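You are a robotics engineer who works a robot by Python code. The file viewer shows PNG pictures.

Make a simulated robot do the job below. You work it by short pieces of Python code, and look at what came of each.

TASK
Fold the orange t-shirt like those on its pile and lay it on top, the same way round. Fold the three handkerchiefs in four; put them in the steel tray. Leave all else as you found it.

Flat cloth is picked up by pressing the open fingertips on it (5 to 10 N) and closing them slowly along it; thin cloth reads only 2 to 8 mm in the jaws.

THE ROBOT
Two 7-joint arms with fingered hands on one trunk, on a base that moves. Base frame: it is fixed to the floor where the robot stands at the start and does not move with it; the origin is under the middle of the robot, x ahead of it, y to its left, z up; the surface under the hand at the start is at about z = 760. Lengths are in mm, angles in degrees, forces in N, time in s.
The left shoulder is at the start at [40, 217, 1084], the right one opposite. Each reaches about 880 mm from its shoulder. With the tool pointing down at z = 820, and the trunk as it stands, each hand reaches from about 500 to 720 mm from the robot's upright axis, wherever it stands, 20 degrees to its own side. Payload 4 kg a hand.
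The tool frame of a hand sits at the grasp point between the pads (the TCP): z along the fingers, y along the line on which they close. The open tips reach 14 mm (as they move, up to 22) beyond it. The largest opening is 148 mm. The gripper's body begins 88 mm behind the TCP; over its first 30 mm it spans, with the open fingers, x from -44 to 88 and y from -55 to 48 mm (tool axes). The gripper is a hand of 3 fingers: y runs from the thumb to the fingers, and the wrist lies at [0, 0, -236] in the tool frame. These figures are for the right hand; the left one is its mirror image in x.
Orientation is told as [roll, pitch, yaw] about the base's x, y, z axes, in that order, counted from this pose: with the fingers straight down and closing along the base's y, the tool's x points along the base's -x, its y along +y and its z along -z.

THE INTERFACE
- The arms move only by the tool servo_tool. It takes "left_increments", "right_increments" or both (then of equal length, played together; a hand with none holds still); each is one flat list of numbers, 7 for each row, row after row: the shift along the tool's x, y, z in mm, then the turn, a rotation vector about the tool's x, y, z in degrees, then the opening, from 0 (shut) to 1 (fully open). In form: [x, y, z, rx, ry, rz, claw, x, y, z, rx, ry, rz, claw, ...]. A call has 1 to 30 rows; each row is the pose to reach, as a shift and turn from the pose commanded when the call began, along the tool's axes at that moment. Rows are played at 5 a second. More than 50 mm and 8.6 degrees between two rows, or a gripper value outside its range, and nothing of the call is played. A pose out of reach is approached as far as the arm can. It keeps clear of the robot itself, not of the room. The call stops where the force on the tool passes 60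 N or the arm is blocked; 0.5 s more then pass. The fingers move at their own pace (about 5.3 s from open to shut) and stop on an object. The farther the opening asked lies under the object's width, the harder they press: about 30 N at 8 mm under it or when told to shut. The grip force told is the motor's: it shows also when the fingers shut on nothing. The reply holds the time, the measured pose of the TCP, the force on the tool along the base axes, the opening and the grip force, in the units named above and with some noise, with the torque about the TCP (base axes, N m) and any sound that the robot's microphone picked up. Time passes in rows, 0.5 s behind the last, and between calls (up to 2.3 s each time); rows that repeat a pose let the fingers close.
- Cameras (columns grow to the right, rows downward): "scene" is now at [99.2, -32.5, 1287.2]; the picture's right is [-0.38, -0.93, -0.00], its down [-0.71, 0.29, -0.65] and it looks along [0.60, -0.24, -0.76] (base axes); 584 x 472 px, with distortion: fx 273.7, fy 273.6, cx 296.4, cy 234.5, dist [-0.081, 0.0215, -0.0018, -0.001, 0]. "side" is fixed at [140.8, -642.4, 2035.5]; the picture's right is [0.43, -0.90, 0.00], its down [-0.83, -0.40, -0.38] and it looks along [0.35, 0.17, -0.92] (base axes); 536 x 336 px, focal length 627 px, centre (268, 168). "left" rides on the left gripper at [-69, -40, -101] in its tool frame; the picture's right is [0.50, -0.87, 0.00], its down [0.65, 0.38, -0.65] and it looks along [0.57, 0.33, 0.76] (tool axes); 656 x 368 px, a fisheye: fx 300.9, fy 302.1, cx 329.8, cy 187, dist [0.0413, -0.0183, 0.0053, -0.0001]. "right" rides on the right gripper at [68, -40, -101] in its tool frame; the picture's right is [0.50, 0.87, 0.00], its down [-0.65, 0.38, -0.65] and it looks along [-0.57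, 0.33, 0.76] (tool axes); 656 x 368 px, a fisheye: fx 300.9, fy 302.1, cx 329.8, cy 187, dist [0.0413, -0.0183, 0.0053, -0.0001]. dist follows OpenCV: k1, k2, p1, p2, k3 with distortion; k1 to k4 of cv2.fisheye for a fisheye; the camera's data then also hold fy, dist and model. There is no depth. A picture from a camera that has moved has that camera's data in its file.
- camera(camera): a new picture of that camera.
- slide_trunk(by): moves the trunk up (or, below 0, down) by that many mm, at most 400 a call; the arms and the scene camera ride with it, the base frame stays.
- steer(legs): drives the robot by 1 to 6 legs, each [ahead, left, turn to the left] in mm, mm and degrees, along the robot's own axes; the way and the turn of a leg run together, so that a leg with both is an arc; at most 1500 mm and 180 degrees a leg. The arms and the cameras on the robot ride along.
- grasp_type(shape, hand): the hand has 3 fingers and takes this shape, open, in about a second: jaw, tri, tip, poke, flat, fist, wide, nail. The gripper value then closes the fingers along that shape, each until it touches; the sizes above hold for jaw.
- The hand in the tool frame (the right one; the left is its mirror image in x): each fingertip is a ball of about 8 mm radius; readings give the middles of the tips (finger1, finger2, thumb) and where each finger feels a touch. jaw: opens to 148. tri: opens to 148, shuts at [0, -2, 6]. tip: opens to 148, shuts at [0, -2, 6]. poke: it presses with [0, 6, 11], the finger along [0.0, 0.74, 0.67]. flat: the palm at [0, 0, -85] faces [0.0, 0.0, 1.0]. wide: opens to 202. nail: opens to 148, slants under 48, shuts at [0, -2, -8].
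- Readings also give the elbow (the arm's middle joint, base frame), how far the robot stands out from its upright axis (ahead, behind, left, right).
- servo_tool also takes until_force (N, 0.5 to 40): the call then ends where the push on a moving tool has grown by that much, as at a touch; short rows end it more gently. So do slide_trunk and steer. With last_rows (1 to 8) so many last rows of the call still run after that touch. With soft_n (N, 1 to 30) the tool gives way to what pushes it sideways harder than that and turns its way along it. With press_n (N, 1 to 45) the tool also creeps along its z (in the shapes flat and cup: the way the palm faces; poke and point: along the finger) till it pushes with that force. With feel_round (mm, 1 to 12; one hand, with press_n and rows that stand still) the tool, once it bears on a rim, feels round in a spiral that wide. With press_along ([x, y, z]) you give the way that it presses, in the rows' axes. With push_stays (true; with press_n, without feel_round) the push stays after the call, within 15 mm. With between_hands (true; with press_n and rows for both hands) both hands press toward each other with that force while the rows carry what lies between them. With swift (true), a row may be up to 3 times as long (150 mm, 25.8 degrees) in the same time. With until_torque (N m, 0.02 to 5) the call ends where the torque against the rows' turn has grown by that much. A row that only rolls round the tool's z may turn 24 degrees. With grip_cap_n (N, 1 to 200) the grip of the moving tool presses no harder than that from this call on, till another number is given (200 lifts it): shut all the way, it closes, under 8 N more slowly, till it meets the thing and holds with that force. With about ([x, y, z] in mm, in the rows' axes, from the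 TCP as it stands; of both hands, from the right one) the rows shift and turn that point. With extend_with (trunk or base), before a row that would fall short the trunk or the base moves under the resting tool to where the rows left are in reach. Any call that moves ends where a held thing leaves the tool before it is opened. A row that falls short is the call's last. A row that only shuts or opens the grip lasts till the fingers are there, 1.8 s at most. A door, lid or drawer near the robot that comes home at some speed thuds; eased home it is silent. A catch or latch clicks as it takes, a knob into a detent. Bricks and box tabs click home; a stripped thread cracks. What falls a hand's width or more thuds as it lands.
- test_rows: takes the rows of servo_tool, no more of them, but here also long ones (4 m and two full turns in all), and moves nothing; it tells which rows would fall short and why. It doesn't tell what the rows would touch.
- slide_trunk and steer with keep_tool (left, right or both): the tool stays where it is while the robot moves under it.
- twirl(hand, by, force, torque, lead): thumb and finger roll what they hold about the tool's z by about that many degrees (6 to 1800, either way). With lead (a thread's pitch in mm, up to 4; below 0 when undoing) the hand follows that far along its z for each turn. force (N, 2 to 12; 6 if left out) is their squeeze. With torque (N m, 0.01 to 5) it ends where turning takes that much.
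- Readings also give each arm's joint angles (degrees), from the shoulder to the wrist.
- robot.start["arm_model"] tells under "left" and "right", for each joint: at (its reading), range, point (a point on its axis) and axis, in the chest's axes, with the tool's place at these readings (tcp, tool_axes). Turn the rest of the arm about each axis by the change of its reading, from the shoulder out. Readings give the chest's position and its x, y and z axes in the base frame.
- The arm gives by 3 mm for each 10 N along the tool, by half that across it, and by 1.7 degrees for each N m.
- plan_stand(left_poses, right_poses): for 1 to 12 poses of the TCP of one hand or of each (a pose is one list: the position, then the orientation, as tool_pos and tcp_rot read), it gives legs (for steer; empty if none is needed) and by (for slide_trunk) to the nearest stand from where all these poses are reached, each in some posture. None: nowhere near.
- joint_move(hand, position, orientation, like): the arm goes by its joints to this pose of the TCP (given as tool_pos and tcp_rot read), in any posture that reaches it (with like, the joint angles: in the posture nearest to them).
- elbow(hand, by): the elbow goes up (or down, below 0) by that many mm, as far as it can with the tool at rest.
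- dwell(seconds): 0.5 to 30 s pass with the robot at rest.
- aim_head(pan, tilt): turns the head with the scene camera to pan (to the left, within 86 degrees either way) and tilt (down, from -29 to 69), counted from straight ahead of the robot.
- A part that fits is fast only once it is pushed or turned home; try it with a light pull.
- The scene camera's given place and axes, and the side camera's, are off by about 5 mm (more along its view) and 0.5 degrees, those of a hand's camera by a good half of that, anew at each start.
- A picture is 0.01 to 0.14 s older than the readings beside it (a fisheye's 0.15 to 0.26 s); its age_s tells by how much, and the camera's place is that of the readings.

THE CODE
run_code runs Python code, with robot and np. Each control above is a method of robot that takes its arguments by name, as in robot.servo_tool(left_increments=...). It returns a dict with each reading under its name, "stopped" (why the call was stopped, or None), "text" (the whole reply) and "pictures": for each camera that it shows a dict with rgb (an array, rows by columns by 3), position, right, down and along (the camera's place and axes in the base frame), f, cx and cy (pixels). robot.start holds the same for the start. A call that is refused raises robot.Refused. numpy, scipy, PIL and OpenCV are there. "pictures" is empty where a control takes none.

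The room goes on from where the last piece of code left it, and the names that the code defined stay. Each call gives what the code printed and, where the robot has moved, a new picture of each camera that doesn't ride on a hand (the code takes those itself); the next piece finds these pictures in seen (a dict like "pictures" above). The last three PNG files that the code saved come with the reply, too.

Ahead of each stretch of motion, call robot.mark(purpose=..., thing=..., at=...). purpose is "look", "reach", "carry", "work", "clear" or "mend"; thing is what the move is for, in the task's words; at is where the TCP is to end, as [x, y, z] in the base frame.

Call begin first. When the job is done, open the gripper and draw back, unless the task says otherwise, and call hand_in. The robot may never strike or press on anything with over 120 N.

Request:
begin()

```text
The code runs in /workdir/runs/start0.
time_s: 0.0
left_tool_pos: [449.6, -51.2, 909.7]
left_tcp_rot: [0.0, 0.0, 0.0]
left_wrist_force: [0.0, 0.0, 0.0]
left_torque: [0.0, 0.0, 0.0]
left_grip_width: 147.8
left_grasp_force: 0.1
left_shape: jaw
left_fingertips: [[-71.2, 41.2, 5.8], [70.7, 41.0, 6.3], [-0.3, -82.1, 5.5]]
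left_joint angles: [104.9, 5.9, -97.7, 93.4, -106.4, 99.9, -35.1]
left_elbow: [395.0, 225.0, 1174.0]
right_tool_pos: [341.1, -349.3, 959.1]
right_tcp_rot: [0.1, 0.1, 0.0]
right_wrist_force: [0.0, 0.0, 0.0]
right_torque: [0.0, 0.0, 0.0]
right_grip_width: 147.8
right_grasp_force: 0.1
right_shape: jaw
right_fingertips: [[71.7, 41.6, 6.6], [-70.8, 41.2, 5.7], [0.3, -81.6, 5.9]]
right_joint angles: [89.0, 71.7, -63.5, 128.3, -129.4, 142.0, 93.8]
right_elbow: [180.0, -555.0, 1095.0]
trunk travel left (down, up): [-253.0, 252.0]
robot x, y, heading: [-3.1, -1.1, 0.1]
stands out: [540.0, 280.0, 280.0, 630.0]
chest position: [4.4, -2.1, 1082.8]
chest axes: [[1.0, 0.0, -0.004], [0.0, 1.0, 0.0019], [0.004, -0.0019, 1.0]]
head pan, tilt: [-22.1, 49.5]
at 0 s; pictures: scene, side
```

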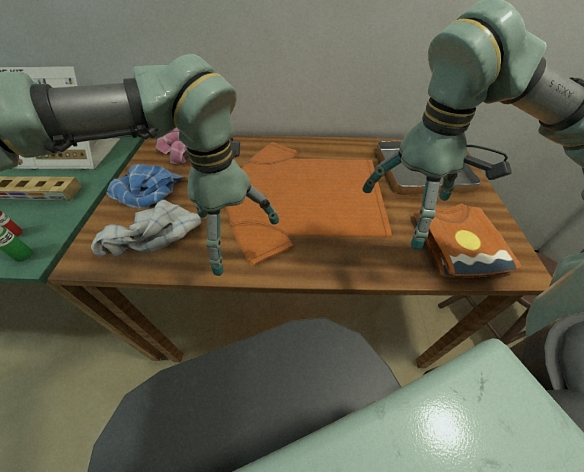

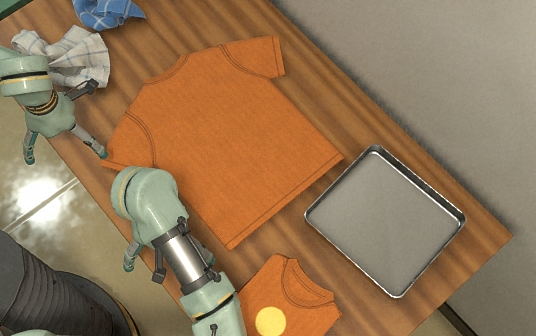

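```python
import cv2, json, os
from PIL import Image
print(robot.start.keys())
print(robot.start['text'])
print(os.getcwd())
for k,p in robot.start['pictures'].items():
    print(k,{a:b for a,b in p.items() if a!='rgb'})
print(robot.start['arm_model'])
def save(p,name,s=2,crop=None):
    im=p['rgb'] if isinstance(p,dict) else p
    if crop is not None:
        x0,y0,x1,y1=crop; im=im[y0:y1,x0:x1]
    im=cv2.resize(np.ascontiguousarray(im),None,fx=s,fy=s,interpolation=cv2.INTER_CUBIC)
    Image.fromarray(im).save(name)
P0=robot.start['pictures']
save(P0['scene'],'scene0.png',3,(0,80,584,330))
L0=robot.camera(camera='left'); R0=robot.camera(camera='right')
print(L0.keys())
save(L0['pictures']['left'],'l0.png',2); save(R0['pictures']['right'],'r0.png',2)
```

```text
dict_keys(['stopped', 'text', 'time_s', 'left_tool_pos', 'left_tcp_rot', 'left_wrist_force', 'left_torque', 'left_grip_width', 'left_grasp_force', 'left_shape', 'left_fingertips', 'left_joint angles', 'left_elbow', 'right_tool_pos', 'right_tcp_rot', 'right_wrist_force', 'right_torque', 'right_grip_width', 'right_grasp_force', 'right_shape', 'right_fingertips', 'right_joint angles', 'right_elbow', 'trunk travel left (down, up)', 'robot x, y, heading', 'stands out', 'chest position', 'chest axes', 'head pan, tilt', 'pictures', 'arm_model'])
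time_s: 0.0
left_tool_pos: [449.6, -51.2, 909.7]
left_tcp_rot: [0.0, 0.0, 0.0]
left_wrist_force: [0.0, 0.0, 0.0]
left_torque: [0.0, 0.0, 0.0]
left_grip_width: 147.8
left_grasp_force: 0.1
left_shape: jaw
left_fingertips: [[-71.2, 41.2, 5.8], [70.7, 41.0, 6.3], [-0.3, -82.1, 5.5]]
left_joint angles: [104.9, 5.9, -97.7, 93.4, -106.4, 99.9, -35.1]
left_elbow: [395.0, 225.0, 1174.0]
right_tool_pos: [341.1, -349.3, 959.1]
right_tcp_rot: [0.1, 0.1, 0.0]
right_wrist_force: [0.0, 0.0, 0.0]
right_torque: [0.0, 0.0, 0.0]
right_grip_width: 147.8
right_grasp_force: 0.1
right_shape: jaw
right_fingertips: [[71.7, 41.6, 6.6], [-70.8, 41.2, 5.7], [0.3, -81.6, 5.9]]
right_joint angles: [89.0, 71.7, -63.5, 128.3, -129.4, 142.0, 93.8]
right_elbow: [180.0, -555.0, 1095.0]
trunk travel left (down, up): [-253.0, 252.0]
robot x, y, heading: [-3.1, -1.1, 0.1]
stands out: [540.0, 280.0, 280.0, 630.0]
chest position: [4.4, -2.1, 1082.8]
chest axes: [[1.0, 0.0, -0.004], [0.0, 1.0, 0.0019], [0.004, -0.0019, 1.0]]
head pan, tilt: [-22.1, 49.5]
/workdir/runs/start0
scene {'position': array([  99.2,  -32.5, 1287.2]), 'right': array([-3.754e-01, -9.269e-01, -3.000e-04]), 'down': array([-0.7071,  0.2866, -0.6464]), 'along': array([ 0.5992, -0.2425, -0.763 ]), 'f': 273.7, 'cx': 296.4, 'cy': 234.5, 'fy': 273.6, 'dist': array([-0.081 ,  0.0215, -0.0018, -0.001 ,  0.    ]), 'model': 'radial', 'age_s': 0.043}
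right {'position': array([ 273.7, -388.8, 1060.3]), 'right': array([-0.4997,  0.8662,  0.003 ]), 'down': array([0.6567, 0.3766, 0.6534]), 'along': array([ 0.5649,  0.3285, -0.757 ]), 'f': 300.9, 'cx': 329.8, 'cy': 187.0, 'fy': 302.1, 'dist': array([ 0.0413, -0.0183,  0.0053, -0.0001]), 'model': 'fisheye', 'age_s': 0.216}
left {'position': array([ 518.2,  -90.7, 1012. ]), 'right': array([-5.002e-01, -8.659e-01, -1.000e-04]), 'down': array([-0.6544,  0.3779,  0.655 ]), 'along': array([-0.5671,  0.3277, -0.7556]), 'f': 300.9, 'cx': 329.8, 'cy': 187.0, 'fy': 302.1, 'dist': array([ 0.0413, -0.0183,  0.0053, -0.0001]), 'model': 'fisheye', 'age_s': 0.242}
side {'position': array([ 140.8, -642.4, 2035.5]), 'right': array([ 0.4308, -0.9025,  0.    ]), 'down': array([-0.8334, -0.3978, -0.3837]), 'along': array([ 0.3463,  0.1653, -0.9235]), 'f': 627.0, 'cx': 268.0, 'cy': 168.0, 'age_s': 0.05}
{'left': {'at': [104.87, 5.93, -97.74, 93.44, -106.44, 99.93, -35.08], 'range': [[-66.0, 170.0], [-23.0, 147.0], [-147.0, 147.0], [2.0, 144.0], [-164.0, 164.0], [-164.0, 164.0], [-172.0, 172.0]], 'point': [[35.6, 148.5, 0.7], [35.6, 218.7, 0.5], [140.8, 230.0, 28.9], [390.4, 226.9, 92.1], [426.2, 140.2, 89.3], [440.5, -46.8, 67.2], [440.9, -47.0, 12.2]], 'axis': [[0.0, -1.0, 0.0019], [-0.2606, 0.0019, 0.9655], [-0.9603, -0.1038, -0.259], [0.2448, 0.1322, -0.9605], [-0.076, 0.9902, 0.1169], [0.7048, 0.4997, 0.5036], [-0.0072, 0.0034, 1.0]], 'slides': [False, False, False, False, False, False, False], 'tcp': [442.2, -47.6, -168.5], 'tool_axes': [[-1.0, -0.0005, -0.0072], [-0.0005, 1.0, -0.0034], [0.0072, -0.0034, -1.0]]}, 'right': {'at': [89.05, 71.71, -63.52, 128.29, -129.35, 142.05, 93.81], 'range': [[-66.0, 170.0], [-23.0, 147.0], [-147.0, 147.0], [2.0, 144.0], [-164.0, 164.0], [-164.0, 164.0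], [-172.0, 172.0]], 'point': [[35.6, -144.3, 1.2], [35.6, -214.5, 1.4], [70.0, -318.5, 1.2], [175.9, -552.8, 13.7], [241.7, -498.0, 52.2], [331.8, -345.1, 116.8], [332.1, -345.2, 61.8]], 'axis': [[0.0, -1.0, 0.0019], [-0.0126, -0.0019, -0.9999], [0.3137, -0.9495, -0.0021], [-0.412, -0.1381, 0.9006], [0.477, 0.8095, 0.3424], [-0.055, 0.8628, -0.5025], [0.0065, -0.0022, -1.0]], 'slides': [False, False, False, False, False, False, False], 'tcp': [333.3, -345.6, -118.8], 'tool_axes': [[-1.0, -0.0008, -0.0065], [-0.0008, 1.0, -0.0023], [0.0065, -0.0022, -1.0]]}}
dict_keys(['stopped', 'text', 'taken', 'pictures'])
at 0 s; pictures: scene0.png, l0.png, r0.png
```

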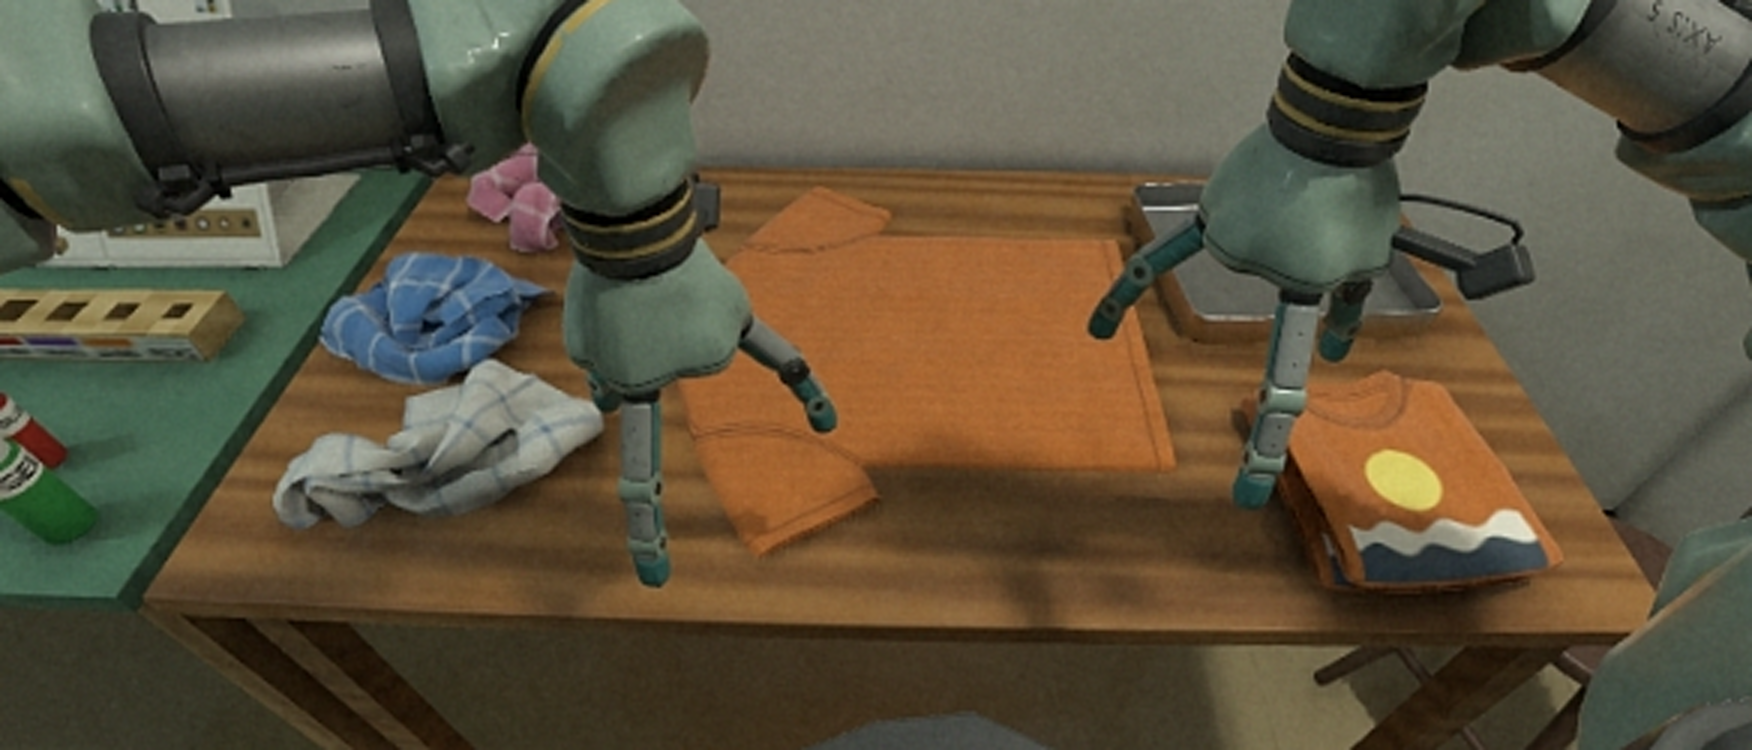

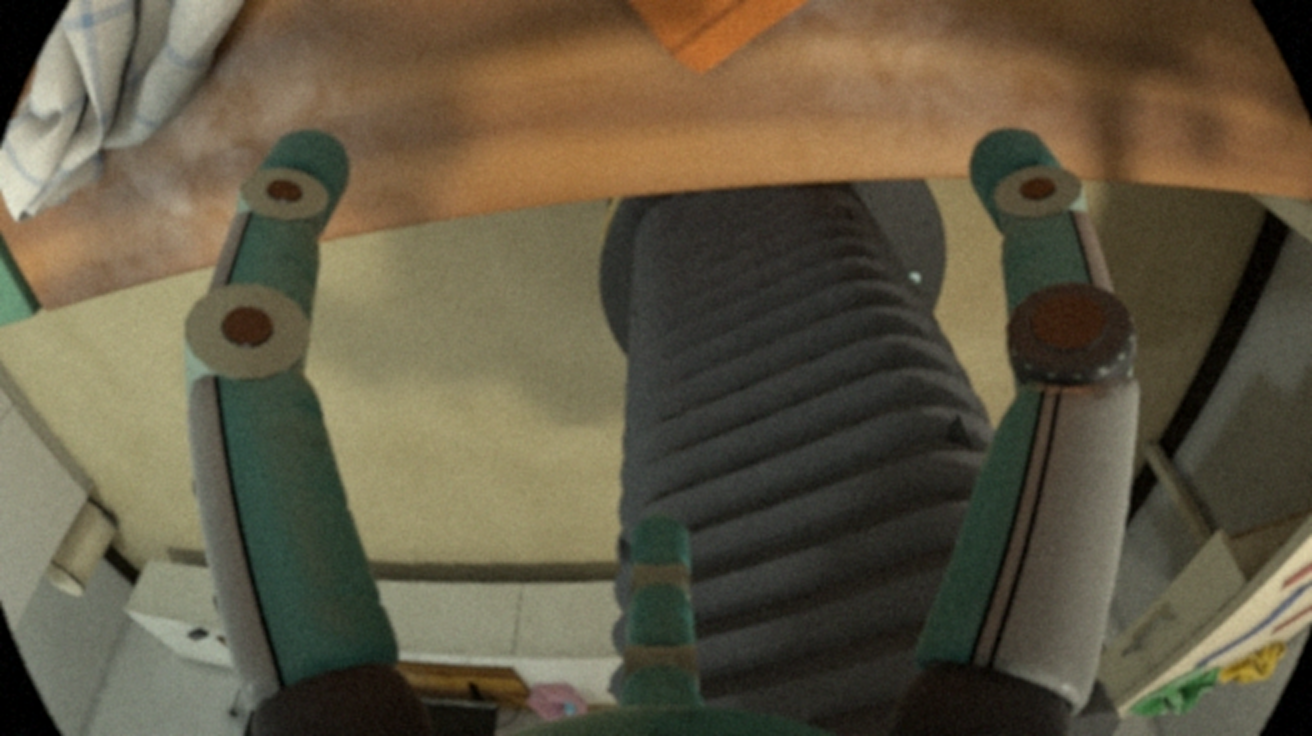

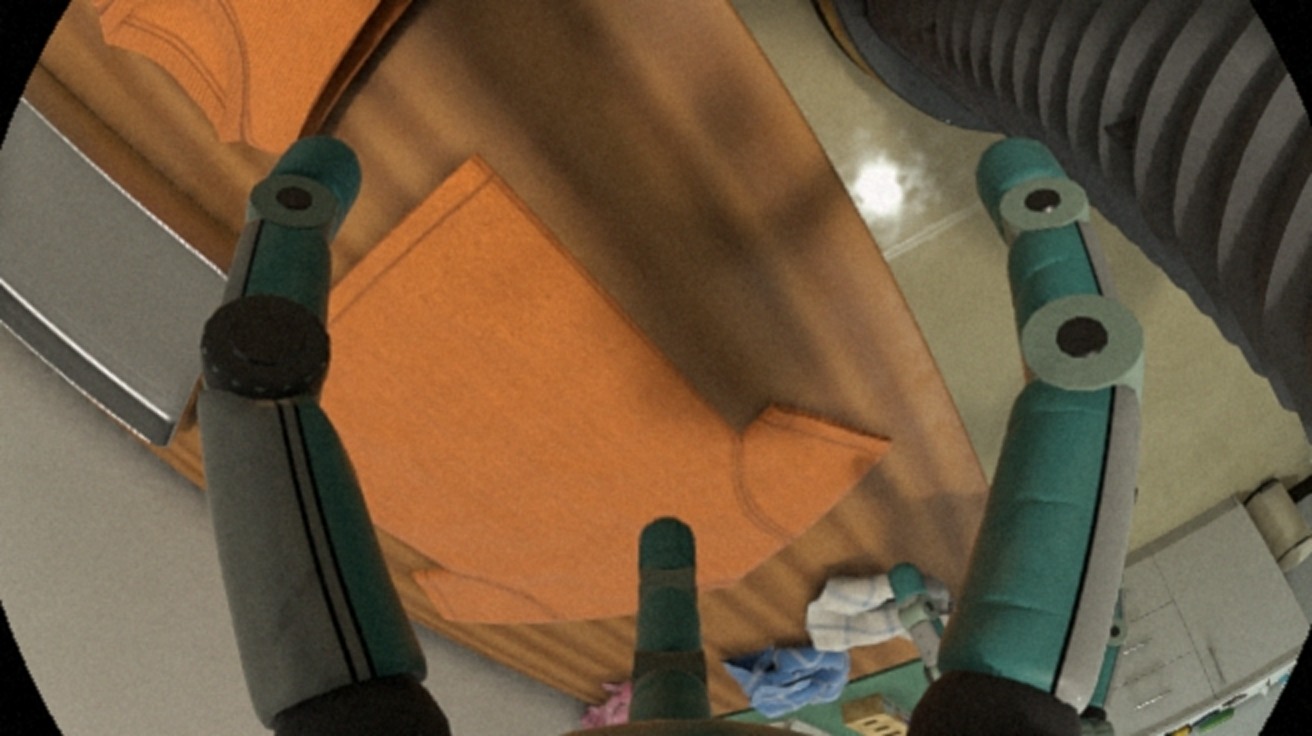

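```python
lib = r'''
import numpy as np, cv2
from PIL import Image
from scipy.spatial.transform import Rotation as Rot
def save(p,name,s=2,crop=None):
    im=p['rgb'] if isinstance(p,dict) else p
    if crop is not None:
        x0,y0,x1,y1=crop; im=im[y0:y1,x0:x1]
    if s!=1: im=cv2.resize(np.ascontiguousarray(im),None,fx=s,fy=s,interpolation=cv2.INTER_CUBIC)
    Image.fromarray(im).save(name)
def camR(p):
    M=np.array([p['right'],p['down'],p['along']],float)
    U,S,Vt=np.linalg.svd(M); return U@Vt
def proj(p,X):
    X=np.asarray(X,float); sh=X.shape[:-1]; X=X.reshape(-1,3)
    c=(X-np.array(p['position']))@camR(p).T
    fx=p['f']; fy=p.get('fy',fx); m=p.get('model')
    if m=='fisheye':
        r=np.hypot(c[:,0],c[:,1]); th=np.arctan2(r,c[:,2]); k=p['dist']
        td=th*(1+k[0]*th**2+k[1]*th**4+k[2]*th**6+k[3]*th**8)
        s=td/np.maximum(r,1e-9); x=c[:,0]*s; y=c[:,1]*s
        bad=th>1.5
    else:
        z=np.maximum(c[:,2],1e-6); x=c[:,0]/z; y=c[:,1]/z; bad=c[:,2]<=1
        if m=='radial':
            k1,k2,p1,p2,k3=p['dist']; r2=x*x+y*y; f=1+k1*r2+k2*r2**2+k3*r2**3
            bad|=r2>4
            x,y=x*f+2*p1*x*y+p2*(r2+2*x*x), y*f+p1*(r2+2*y*y)+2*p2*x*y
    uv=np.stack([x*fx+p['cx'],y*fy+p['cy']],-1); uv[bad]=-1e4
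    return uv.reshape(sh+(2,))
def ray(p,uv):
    uv=np.asarray(uv,float).reshape(-1,2)
    fx=p['f']; fy=p.get('fy',fx); m=p.get('model')
    xd=(uv[:,0]-p['cx'])/fx; yd=(uv[:,1]-p['cy'])/fy
    if m=='fisheye':
        td=np.hypot(xd,yd); th=td.copy(); k=p['dist']
        for _ in range(30): th=td/(1+k[0]*th**2+k[1]*th**4+k[2]*th**6+k[3]*th**8)
        s=np.sin(th)/np.maximum(td,1e-9); d=np.stack([xd*s,yd*s,np.cos(th)],-1)
    else:
        x=xd.copy(); y=yd.copy()
        if m=='radial':
            k1,k2,p1,p2,k3=p['dist']
            for _ in range(50):
                r2=x*x+y*y; f=1+k1*r2+k2*r2**2+k3*r2**3
                x,y=(xd-2*p1*x*y-p2*(r2+2*x*x))/f,(yd-p1*(r2+2*y*y)-2*p2*x*y)/f
        d=np.stack([x,y,np.ones_like(x)],-1)
    d=d@camR(p); return d/np.linalg.norm(d,axis=1,keepdims=True)
def unproj(p,uv,z=760.):
    d=ray(p,uv); o=np.array(p['position'],float); t=(z-o[2])/d[:,2]
    return o+d*t[:,None]
def tri(obs):
    A=np.zeros((3,3)); b=np.zeros(3); L=[]
    for p,uv in obs:
        d=ray(p,uv)[0]; o=np.array(p['position'],float); M=np.eye(3)-np.outer(d,d); A+=M; b+=M@o; L.append((M,o))
    X=np.linalg.solve(A,b); return X,[round(float(np.linalg.norm(M@(X-o))),1) for M,o in L]
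'''
open('lib.py','w').write(lib); exec(lib)
sc=P0['scene']; sd=P0['side']
# table front edge
e=unproj(sc,[[145/3,600/3+80],[600/3,615/3+80],[1200/3,627/3+80],[1640/3,633/3+80]])
print(e, np.degrees(np.arctan2(*(e[0]-e[-1])[[1,0]]))-90)
e=unproj(sc,[[440/3,178/3+80],[1130/3,175/3+80],[700/3,168/3+80]]);print(e)
e=unproj(sd,[[272,2],[512,234],[440,305],[28,125],[160,300]]);print(e)
for n,a,b in [('hemnear',(1174/3,468/3+80),(228,250)),('hemfar',(1117/3,240/3+80),(344,158)),('slfar1',(818/3,187/3+80),(278,35)),('slfar2',(891/3,214/3+80),(285,74)),('slnear',(760/3,555/3+80),(101,162))]:
    print(n,tri([(sc,a),(sd,b)]), unproj(sc,a)[0].round(), unproj(sd,b)[0].round())
print(tri([(sc,(1174/3,468/3+80)),(sd,(228,250)),(R0['pictures']['right'],(475/2,156/2))]))
print(tri([(sc,(760/3,555/3+80)),(L0['pictures']['left'],(701/2,72/2)),(R0['pictures']['right'],(892/2,440/2))]))
save(sd,'side0.png',3)
```

```text
[[ 599.78508553  386.6162302   760.        ]
 [ 457.46312579   51.97107755  760.        ]
 [ 282.75051857 -351.51666033  760.        ]
 [ 143.16282288 -662.46529218  760.        ]] -23.521521481023242
[[1153.60224776  143.03225134  760.        ]
 [ 831.39531265 -647.44803572  760.        ]
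 [1043.07706888 -163.1852998   760.        ]]
[[1024.88892591 -231.36490618  760.        ]
 [ 704.79319365 -943.83161957  760.        ]
 [ 498.33023256 -856.64448197  760.        ]
 [ 479.94141349  122.50964517  760.        ]
 [ 263.52685689 -341.39407867  760.        ]]
hemnear (array([ 415.32123824, -419.01557932,  763.45989409]), [0.4, 0.4]) [ 418. -421.  760.] [ 416. -419.  760.]
hemfar (array([ 714.43471039, -554.8220839 ,  762.02043671]), [2.1, 2.1]) [ 719. -557.  760.] [ 713. -556.  760.]
slfar1 (array([ 945.31611437, -284.66391499,  758.75432589]), [1.2, 1.2]) [ 945. -284.  760.] [ 943. -286.  760.]
slfar2 (array([ 855.76070509, -344.20959235,  758.90634263]), [3.5, 3.5]) [ 859. -342.  760.] [ 852. -347.  760.]
slnear (array([473.38236891, -72.40434987, 751.06758956]), [2.3, 2.3]) [465. -73. 760.] [473. -75. 760.]
(array([ 414.83355581, -418.95248729,  762.98608534]), [1.1, 0.2, 1.2])
(array([462.70213773, -75.12949435, 764.32320935]), [2.5, 2.5, 1.0])
at 0 s; pictures: side0.png
```

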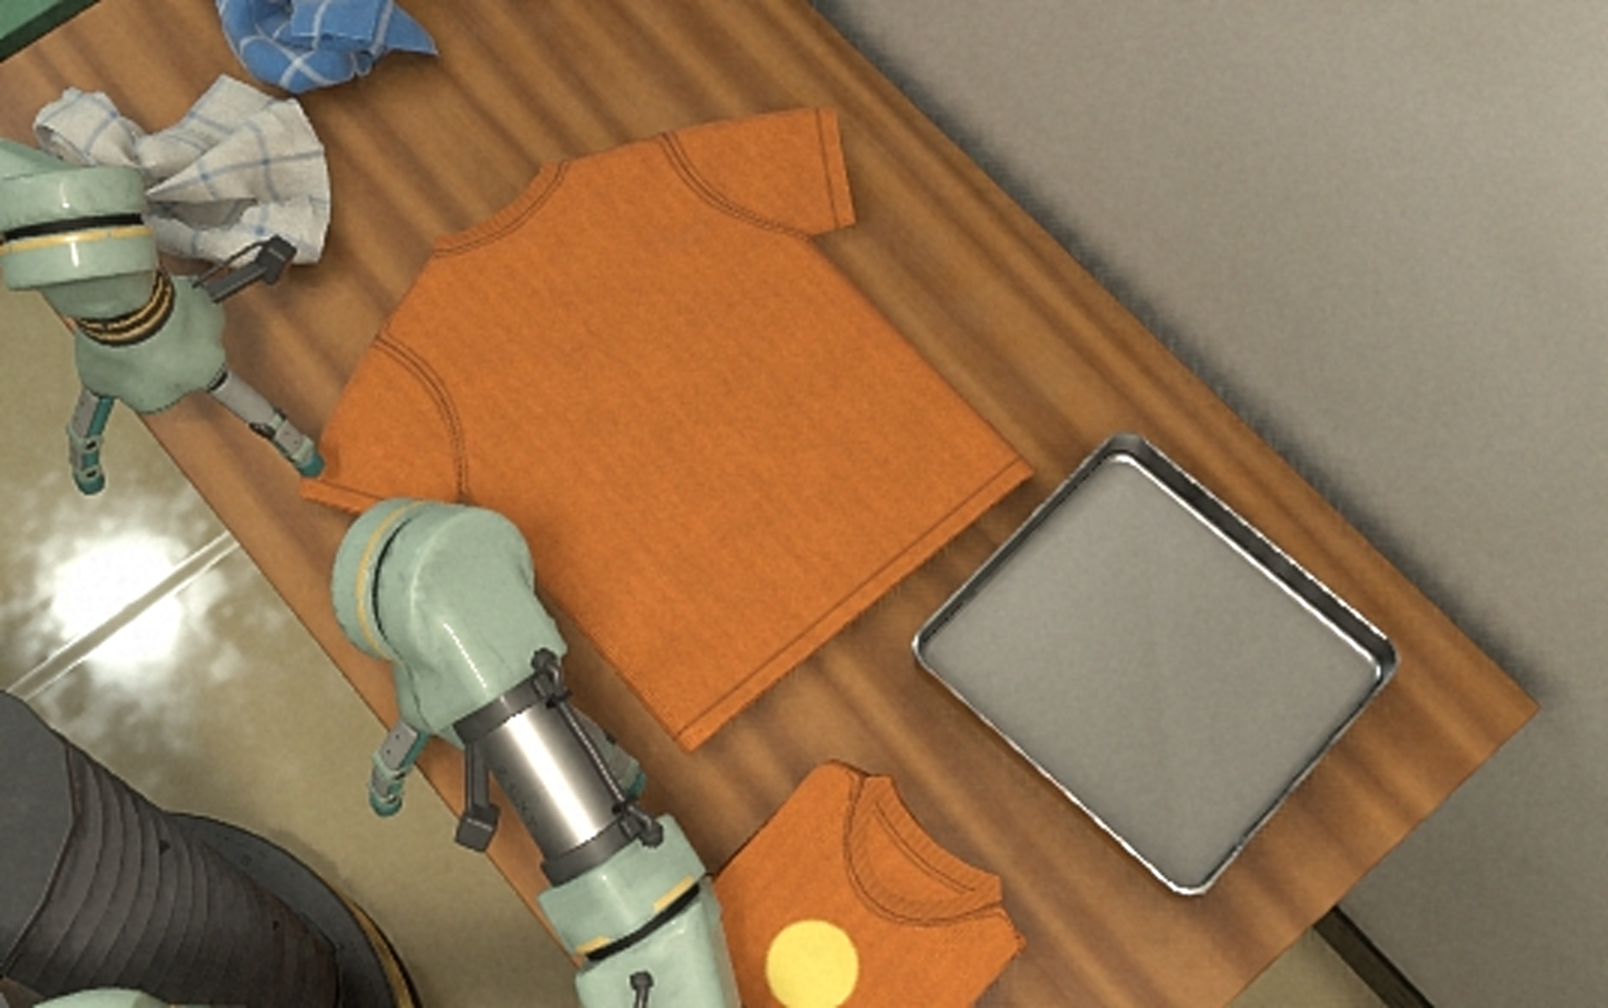

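```python
lib2=r'''
TH=np.radians(-23.6)
EU=np.array([np.cos(TH),np.sin(TH),0]); EV=np.array([-np.sin(TH),np.cos(TH),0]); EZ=np.array([0,0,1.])
TM=np.array([EU,EV,EZ])
def T2B(t): return np.asarray(t,float)@TM
def B2T(b): return np.asarray(b,float)@TM.T
def ortho(p,name=None,ur=(350,1080),vr=(-650,700),z=760.,s=1.2,grid=100,marks=None):
    us=np.arange(ur[1],ur[0],-1/s); vs=np.arange(vr[1],vr[0],-1/s)
    V,U=np.meshgrid(vs,us); X=T2B(np.stack([U,V,np.full_like(U,z)],-1))
    uv=proj(p,X).astype(np.float32)
    im=cv2.remap(np.ascontiguousarray(p['rgb']),uv[...,0],uv[...,1],cv2.INTER_CUBIC)
    if grid:
        ov=im.copy()
        for u in range(int(np.ceil(ur[0]/grid))*grid,int(ur[1]),grid):
            y=int((ur[1]-u)*s); cv2.line(ov,(0,y),(im.shape[1],y),(255,255,255),1)
        for v in range(int(np.ceil(vr[0]/grid))*grid,int(vr[1]),grid):
            x=int((vr[1]-v)*s); cv2.line(ov,(x,0),(x,im.shape[0]),(255,255,255),1)
        im=cv2.addWeighted(im,0.7,ov,0.3,0)
        for u in range(int(np.ceil(ur[0]/grid))*grid,int(ur[1]),grid):
            y=int((ur[1]-u)*s); cv2.putText(im,str(u),(2,y-2),0,0.45,(255,255,0),1,cv2.LINE_AA)
        for v in range(int(np.ceil(vr[0]/grid))*grid,int(vr[1]),grid):
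            x=int((vr[1]-v)*s); cv2.putText(im,str(v),(x+2,12),0,0.45,(255,255,0),1,cv2.LINE_AA)
    if marks:
        for m in marks:
            cv2.circle(im,(int((vr[1]-m[1])*s),int((ur[1]-m[0])*s)),4,(255,0,0),1,cv2.LINE_AA)
    if name: Image.fromarray(im).save(name)
    return im
def up(p,uv,z=760.): return B2T(unproj(p,uv,z)).round(0)
'''
open('lib2.py','w').write(lib2); exec(lib2)
ortho(sd,'o_side.png'); ortho(sc,'o_scene.png')
save(sc,'pile.png',8,(400,190,540,290))
```

```text
at 0 s; pictures: o_side.png, o_scene.png, pile.png
```

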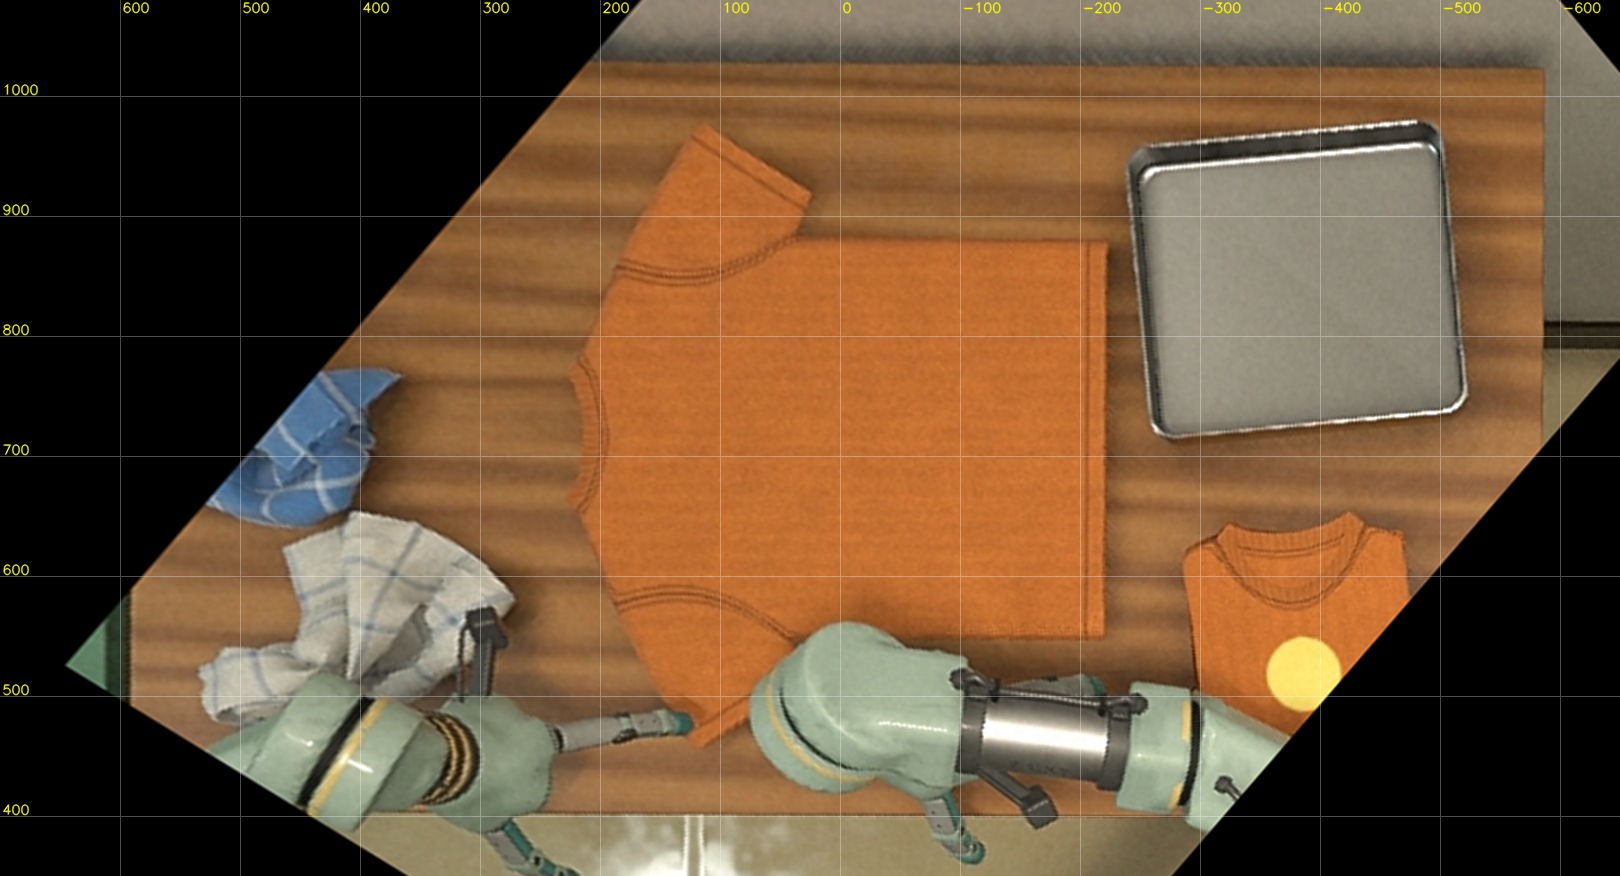

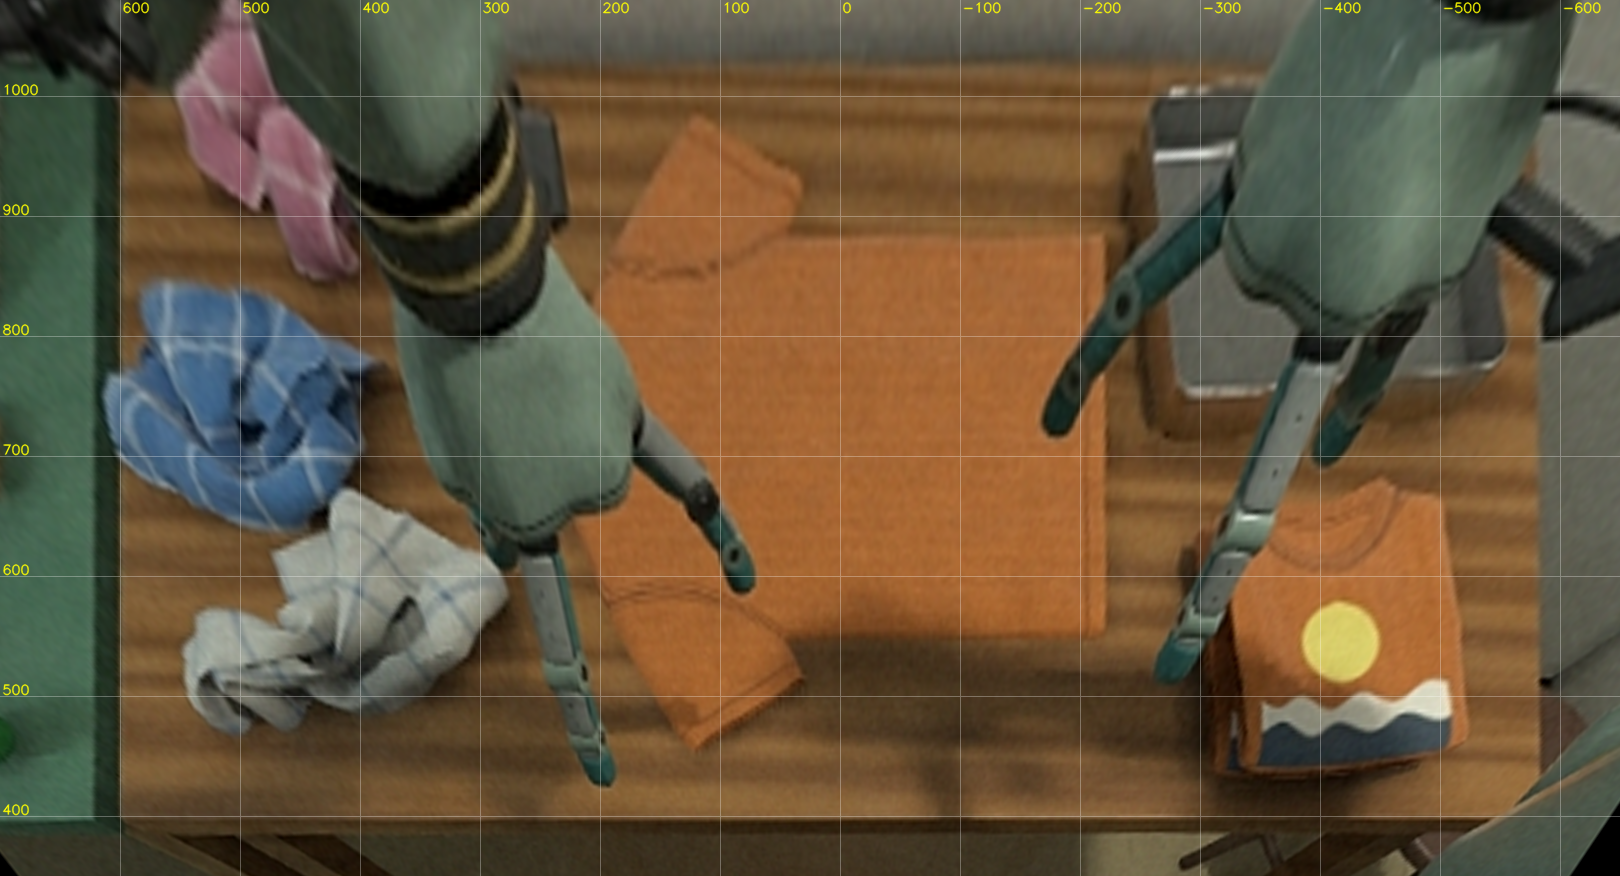

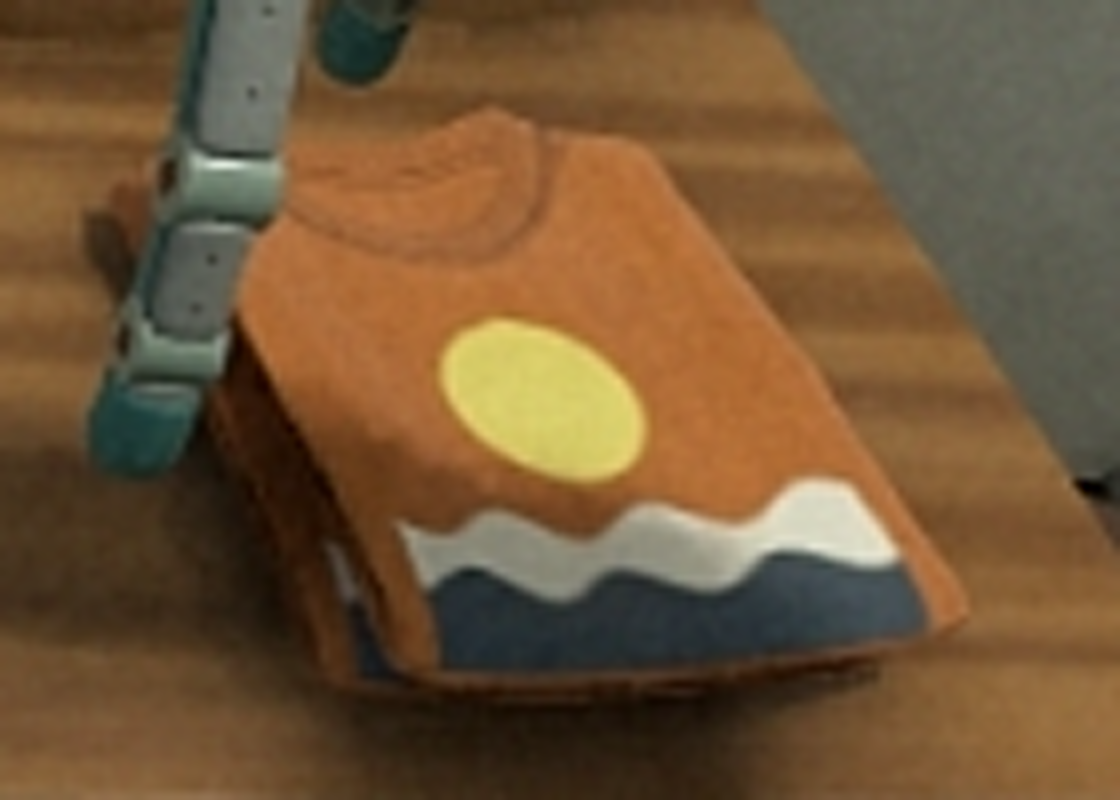

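```python
rc=R0['pictures']['right']; lc=L0['pictures']['left']
def pc(x,y): return (400+(x+.5)/8-.5,190+(y+.5)/8-.5)
def s3(x,y): return ((x+.5)/3-.5,(y+.5)/3-.5)
for n,o in [('sun',[(sc,pc(544,400)),(sd,s3(812,965))]),('tipR',[(sc,pc(492,106)),(sd,s3(1000,877)),(rc,(51,21))]),('shR',[(sc,pc(645,148)),(sd,s3(1026,940))]),('tipL',[(sd,s3(888,778)),(rc,(111,71))])]:
    X,r=tri(o); print(n,B2T(X).round(),r)
for z in (800,810):
    print(z,up(sc,[pc(645,148),pc(968,618),pc(385,668),pc(240,300),pc(492,106)],z), up(sd,[s3(830,762),s3(715,877),s3(888,778),s3(1000,877),s3(1026,940),s3(975,1005)],z))
print(up(sc,[pc(335,690),pc(880,675),pc(115,190),pc(205,425)],780))
ortho(sc,'a.png',ur=(380,700),vr=(-580,-220),z=808,s=3,grid=50)
ortho(sd,'b.png',ur=(380,700),vr=(-580,-220),z=808,s=3,grid=50)
ortho(rc,'c.png',ur=(380,700),vr=(-580,-220),z=808,s=3,grid=50)
```

```text
sun [ 516. -390.  794.] [0.1, 0.1]
tipR [ 649. -427.  789.] [2.3, 0.7, 1.7]
shR [ 631. -470.  791.] [1.6, 1.6]
tipL [ 638. -328.  785.] [0.6, 0.6]
800 [[ 620. -462.  800.]
 [ 435. -480.  800.]
 [ 417. -305.  800.]
 [ 549. -302.  800.]
 [ 639. -416.  800.]] [[ 612. -297.  800.]
 [ 504. -306.  800.]
 [ 635. -331.  800.]
 [ 646. -428.  800.]
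 [ 631. -469.  800.]
 [ 578. -478.  800.]]
810 [[ 610. -452.  810.]
 [ 428. -470.  810.]
 [ 410. -298.  810.]
 [ 539. -296.  810.]
 [ 628. -407.  810.]] [[ 611. -299.  810.]
 [ 503. -307.  810.]
 [ 632. -332.  810.]
 [ 644. -429.  810.]
 [ 629. -470.  810.]
 [ 576. -478.  810.]]
[[ 422. -301.  780.]
 [ 429. -463.  780.]
 [ 615. -287.  780.]
 [ 516. -290.  780.]]
at 0 s; pictures: a.png, b.png, c.png
```

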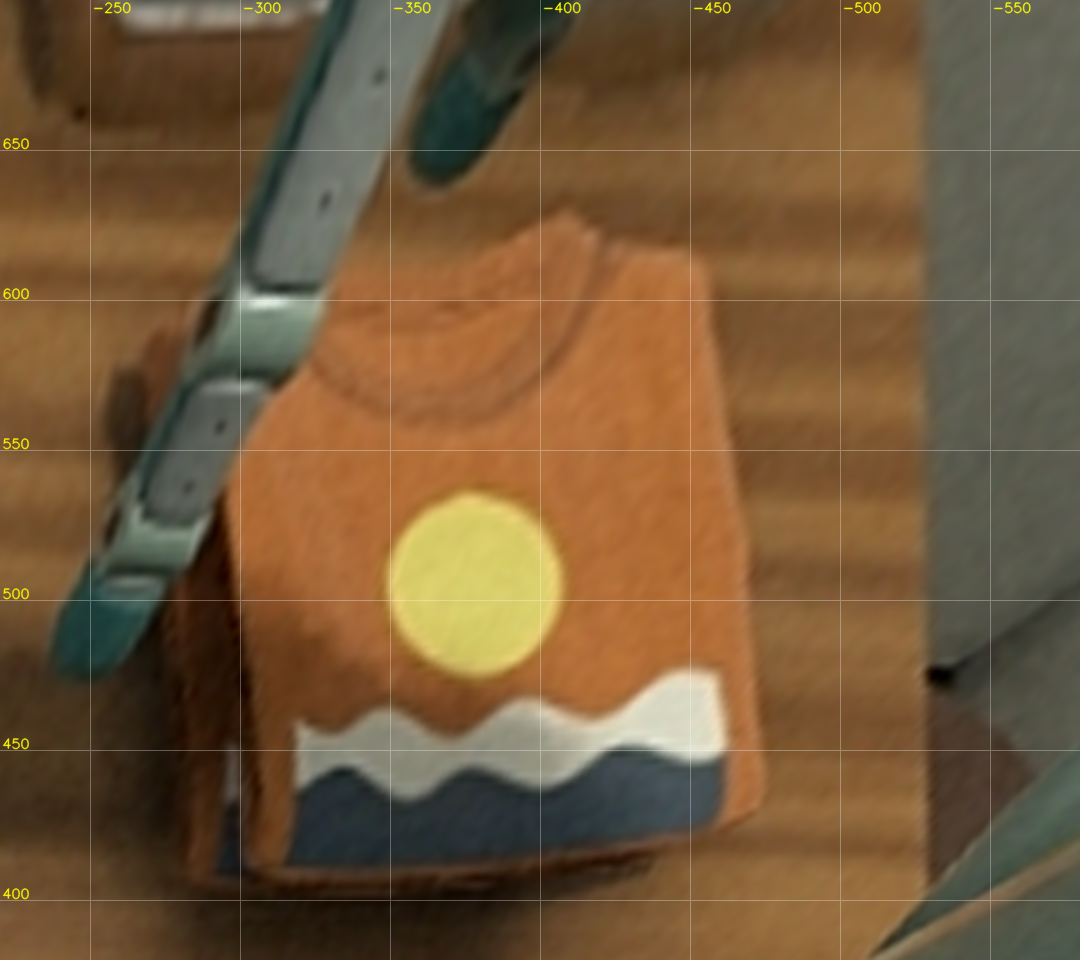

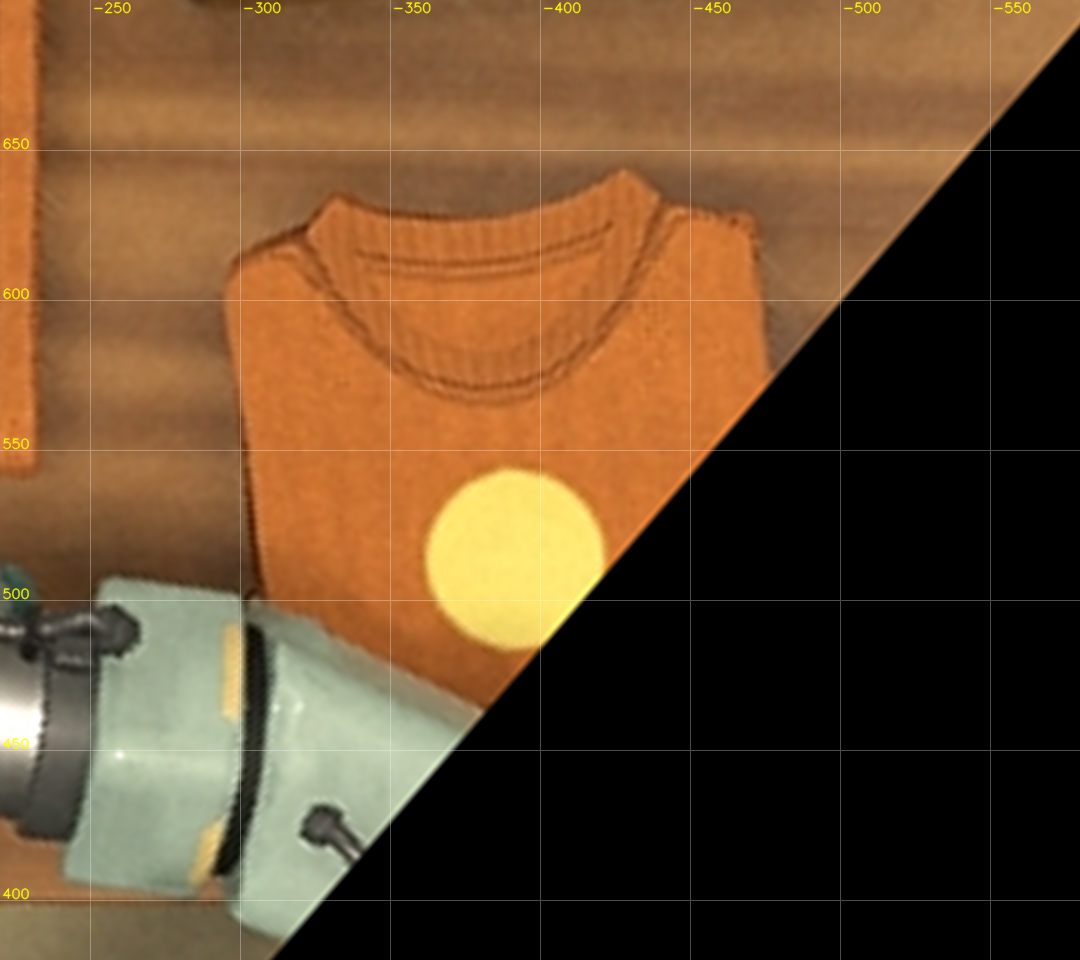

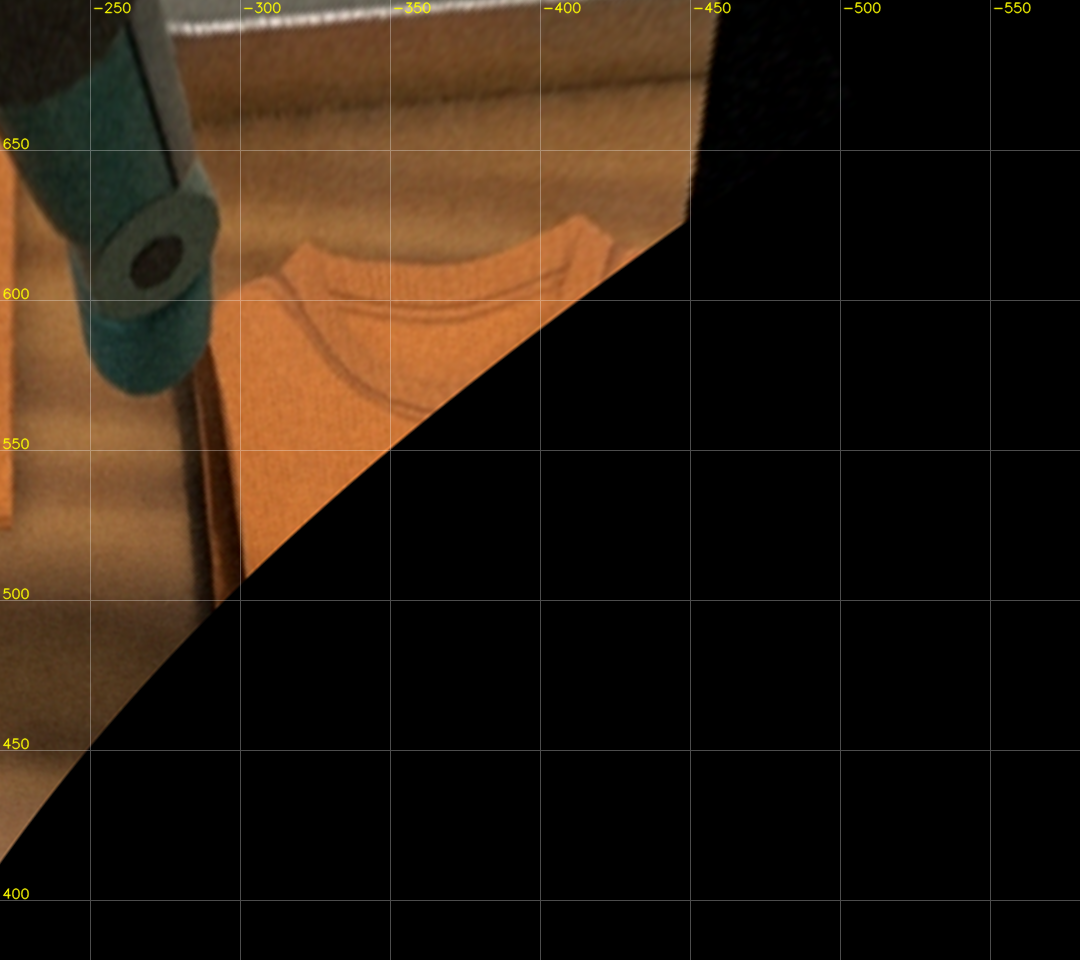

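```python
def closest_axis(p,uv):
    for d in ray(p,uv):
        o=np.array(p['position']); t=-(o[:2]-[-3,-1])@d[:2]/(d[:2]@d[:2]); X=o+t*d
        print('  ',X.round(), round(np.hypot(X[0]+3,X[1]+1)))
print('left cam L edge'); closest_axis(lc,[[316,115],[313,180],[310,250],[308,330]])
print('left cam R edge'); closest_axis(lc,[[427,95],[455,140],[490,205]])
print('right cam edge'); closest_axis(rc,[[437,25],[470,50],[545,100],[600,152],[650,212]])
print('side edge'); closest_axis(sd,[[10,233],[25,248],[55,270],[90,295],[112,318]])
save(sd,'a.png',6,(0,200,180,336))
save(sc,'b.png',2)
lib3=r'''
AM=robot.start['arm_model']
class Arm:
    def __init__(s,side):
        m=AM[side]; s.side=side; s.at=np.array(m['at']); s.rng=np.array(m['range']); s.pt=np.array(m['point']); s.ax=np.array(m['axis']); s.ax/=np.linalg.norm(s.ax,axis=1,keepdims=True)
        s.tcp=np.array(m['tcp']); A=np.array(m['tool_axes']).T; U,_,Vt=np.linalg.svd(A); s.R0=U@Vt
        s.K=[np.array([[0,-a[2],a[1]],[a[2],0,-a[0]],[-a[1],a[0],0]]) for a in s.ax]; s.K2=[k@k for k in s.K]
    def fk(s,q):
        R=np.eye(3); t=np.zeros(3); P=np.zeros((7,3)); A=np.zeros((7,3)); d=np.radians(q-s.at)
        for i in range(7):
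            P[i]=R@s.pt[i]+t; A[i]=R@s.ax[i]
            Ri=np.eye(3)+np.sin(d[i])*s.K[i]+(1-np.cos(d[i]))*s.K2[i]
            t=R@(s.pt[i]-Ri@s.pt[i])+t; R=R@Ri
        return R@s.tcp+t,R@s.R0,P,A
    def ik(s,p,Rt,q0,n=60,mar=4,center=0.0):
        q=np.array(q0,float); lo=s.rng[:,0]+mar; hi=s.rng[:,1]-mar; q=np.clip(q,lo,hi)
        for it in range(n):
            x,R,P,A=s.fk(q); e=np.r_[p-x,300*Rot.from_matrix(Rt@R.T).as_rotvec()]
            if np.linalg.norm(e)<0.5: break
            J=np.vstack([np.cross(A,x-P).T,300*A.T]); free=np.ones(7,bool)
            for _ in range(4):
                Jf=J*free; dq=np.degrees(Jf.T@np.linalg.solve(Jf@Jf.T+200*np.eye(6),e))
                hit=free&(((q<=lo+1e-6)&(dq<0))|((q>=hi-1e-6)&(dq>0)))
                if not hit.any(): break
                free&=~hit
            m=np.abs(dq).max()
            if m>15: dq*=15/m
            q=np.clip(q+dq,lo,hi)
        return q,np.linalg.norm(e)
ARM={h:Arm(h) for h in ('left','right')}
RD=np.diag([-1.,1,-1])
def rpy2R(r): return Rot.from_euler('xyz',r,degrees=True).as_matrix()@RD
def R2rpy(R): return Rot.from_matrix(R@RD).as_euler('xyz',degrees=True)
def Rz(a): return Rot.from_euler('z',a,degrees=True).as_matrix()
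def oriT(yaw,tu=0,tv=0):
    """tool orientation (base axes). yaw in table frame (0: thumb->fingers along +v). tips lean tu deg toward +u, tv deg toward +v"""
    Rt=Rot.from_rotvec([tv,-tu,0],degrees=True).as_matrix()@Rz(yaw)@RD
    return TM.T@Rt
def chest_of(stand):
    """stand=(u,v,heading in table frame,chest z)"""
    Rc=TM.T@Rz(stand[2]); c=T2B([stand[0],stand[1],stand[3]])+Rc@np.array([7.5,-1,0]); return c,Rc
'''
open('lib3.py','w').write(lib3); exec(lib3)
S=robot.start
for h in ARM:
    x,R,P,A=ARM[h].fk(np.array(S[h+'_joint angles'])); C=np.array(S['chest axes']).T
    print(C@x+S['chest position'],S[h+'_tool_pos'],R2rpy(C@R))
```

```text
left cam L edge
   [132. 187.  94.] 231
   [127. 184. 436.] 226
   [124. 182. 650.] 223
   [121. 180. 817.] 220
left cam R edge
   [  27. -176.  111.] 178
   [  27. -176.  388.] 177
   [  26. -174.  623.] 175
right cam edge
   [236.  21.   8.] 240
   [244.  17. 314.] 247
   [228.  24. 634.] 233
   [229.  24. 792.] 233
   [231.  23. 911.] 235
side edge
   [241. -42. 868.] 247
   [236. -39. 771.] 242
   [236. -39. 574.] 242
   [238. -40. 267.] 244
   [223. -31. -69.] 228
[445.95253444 -49.85914242 912.87614056] [449.6, -51.2, 909.7] [-0.15048539 -0.19820896 -0.00206852]
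[ 337.49611477 -347.48054799  961.82455233] [341.1, -349.3, 959.1] [-0.03881103 -0.19726351  0.08268901]
at 0 s; pictures: a.png, b.png
```

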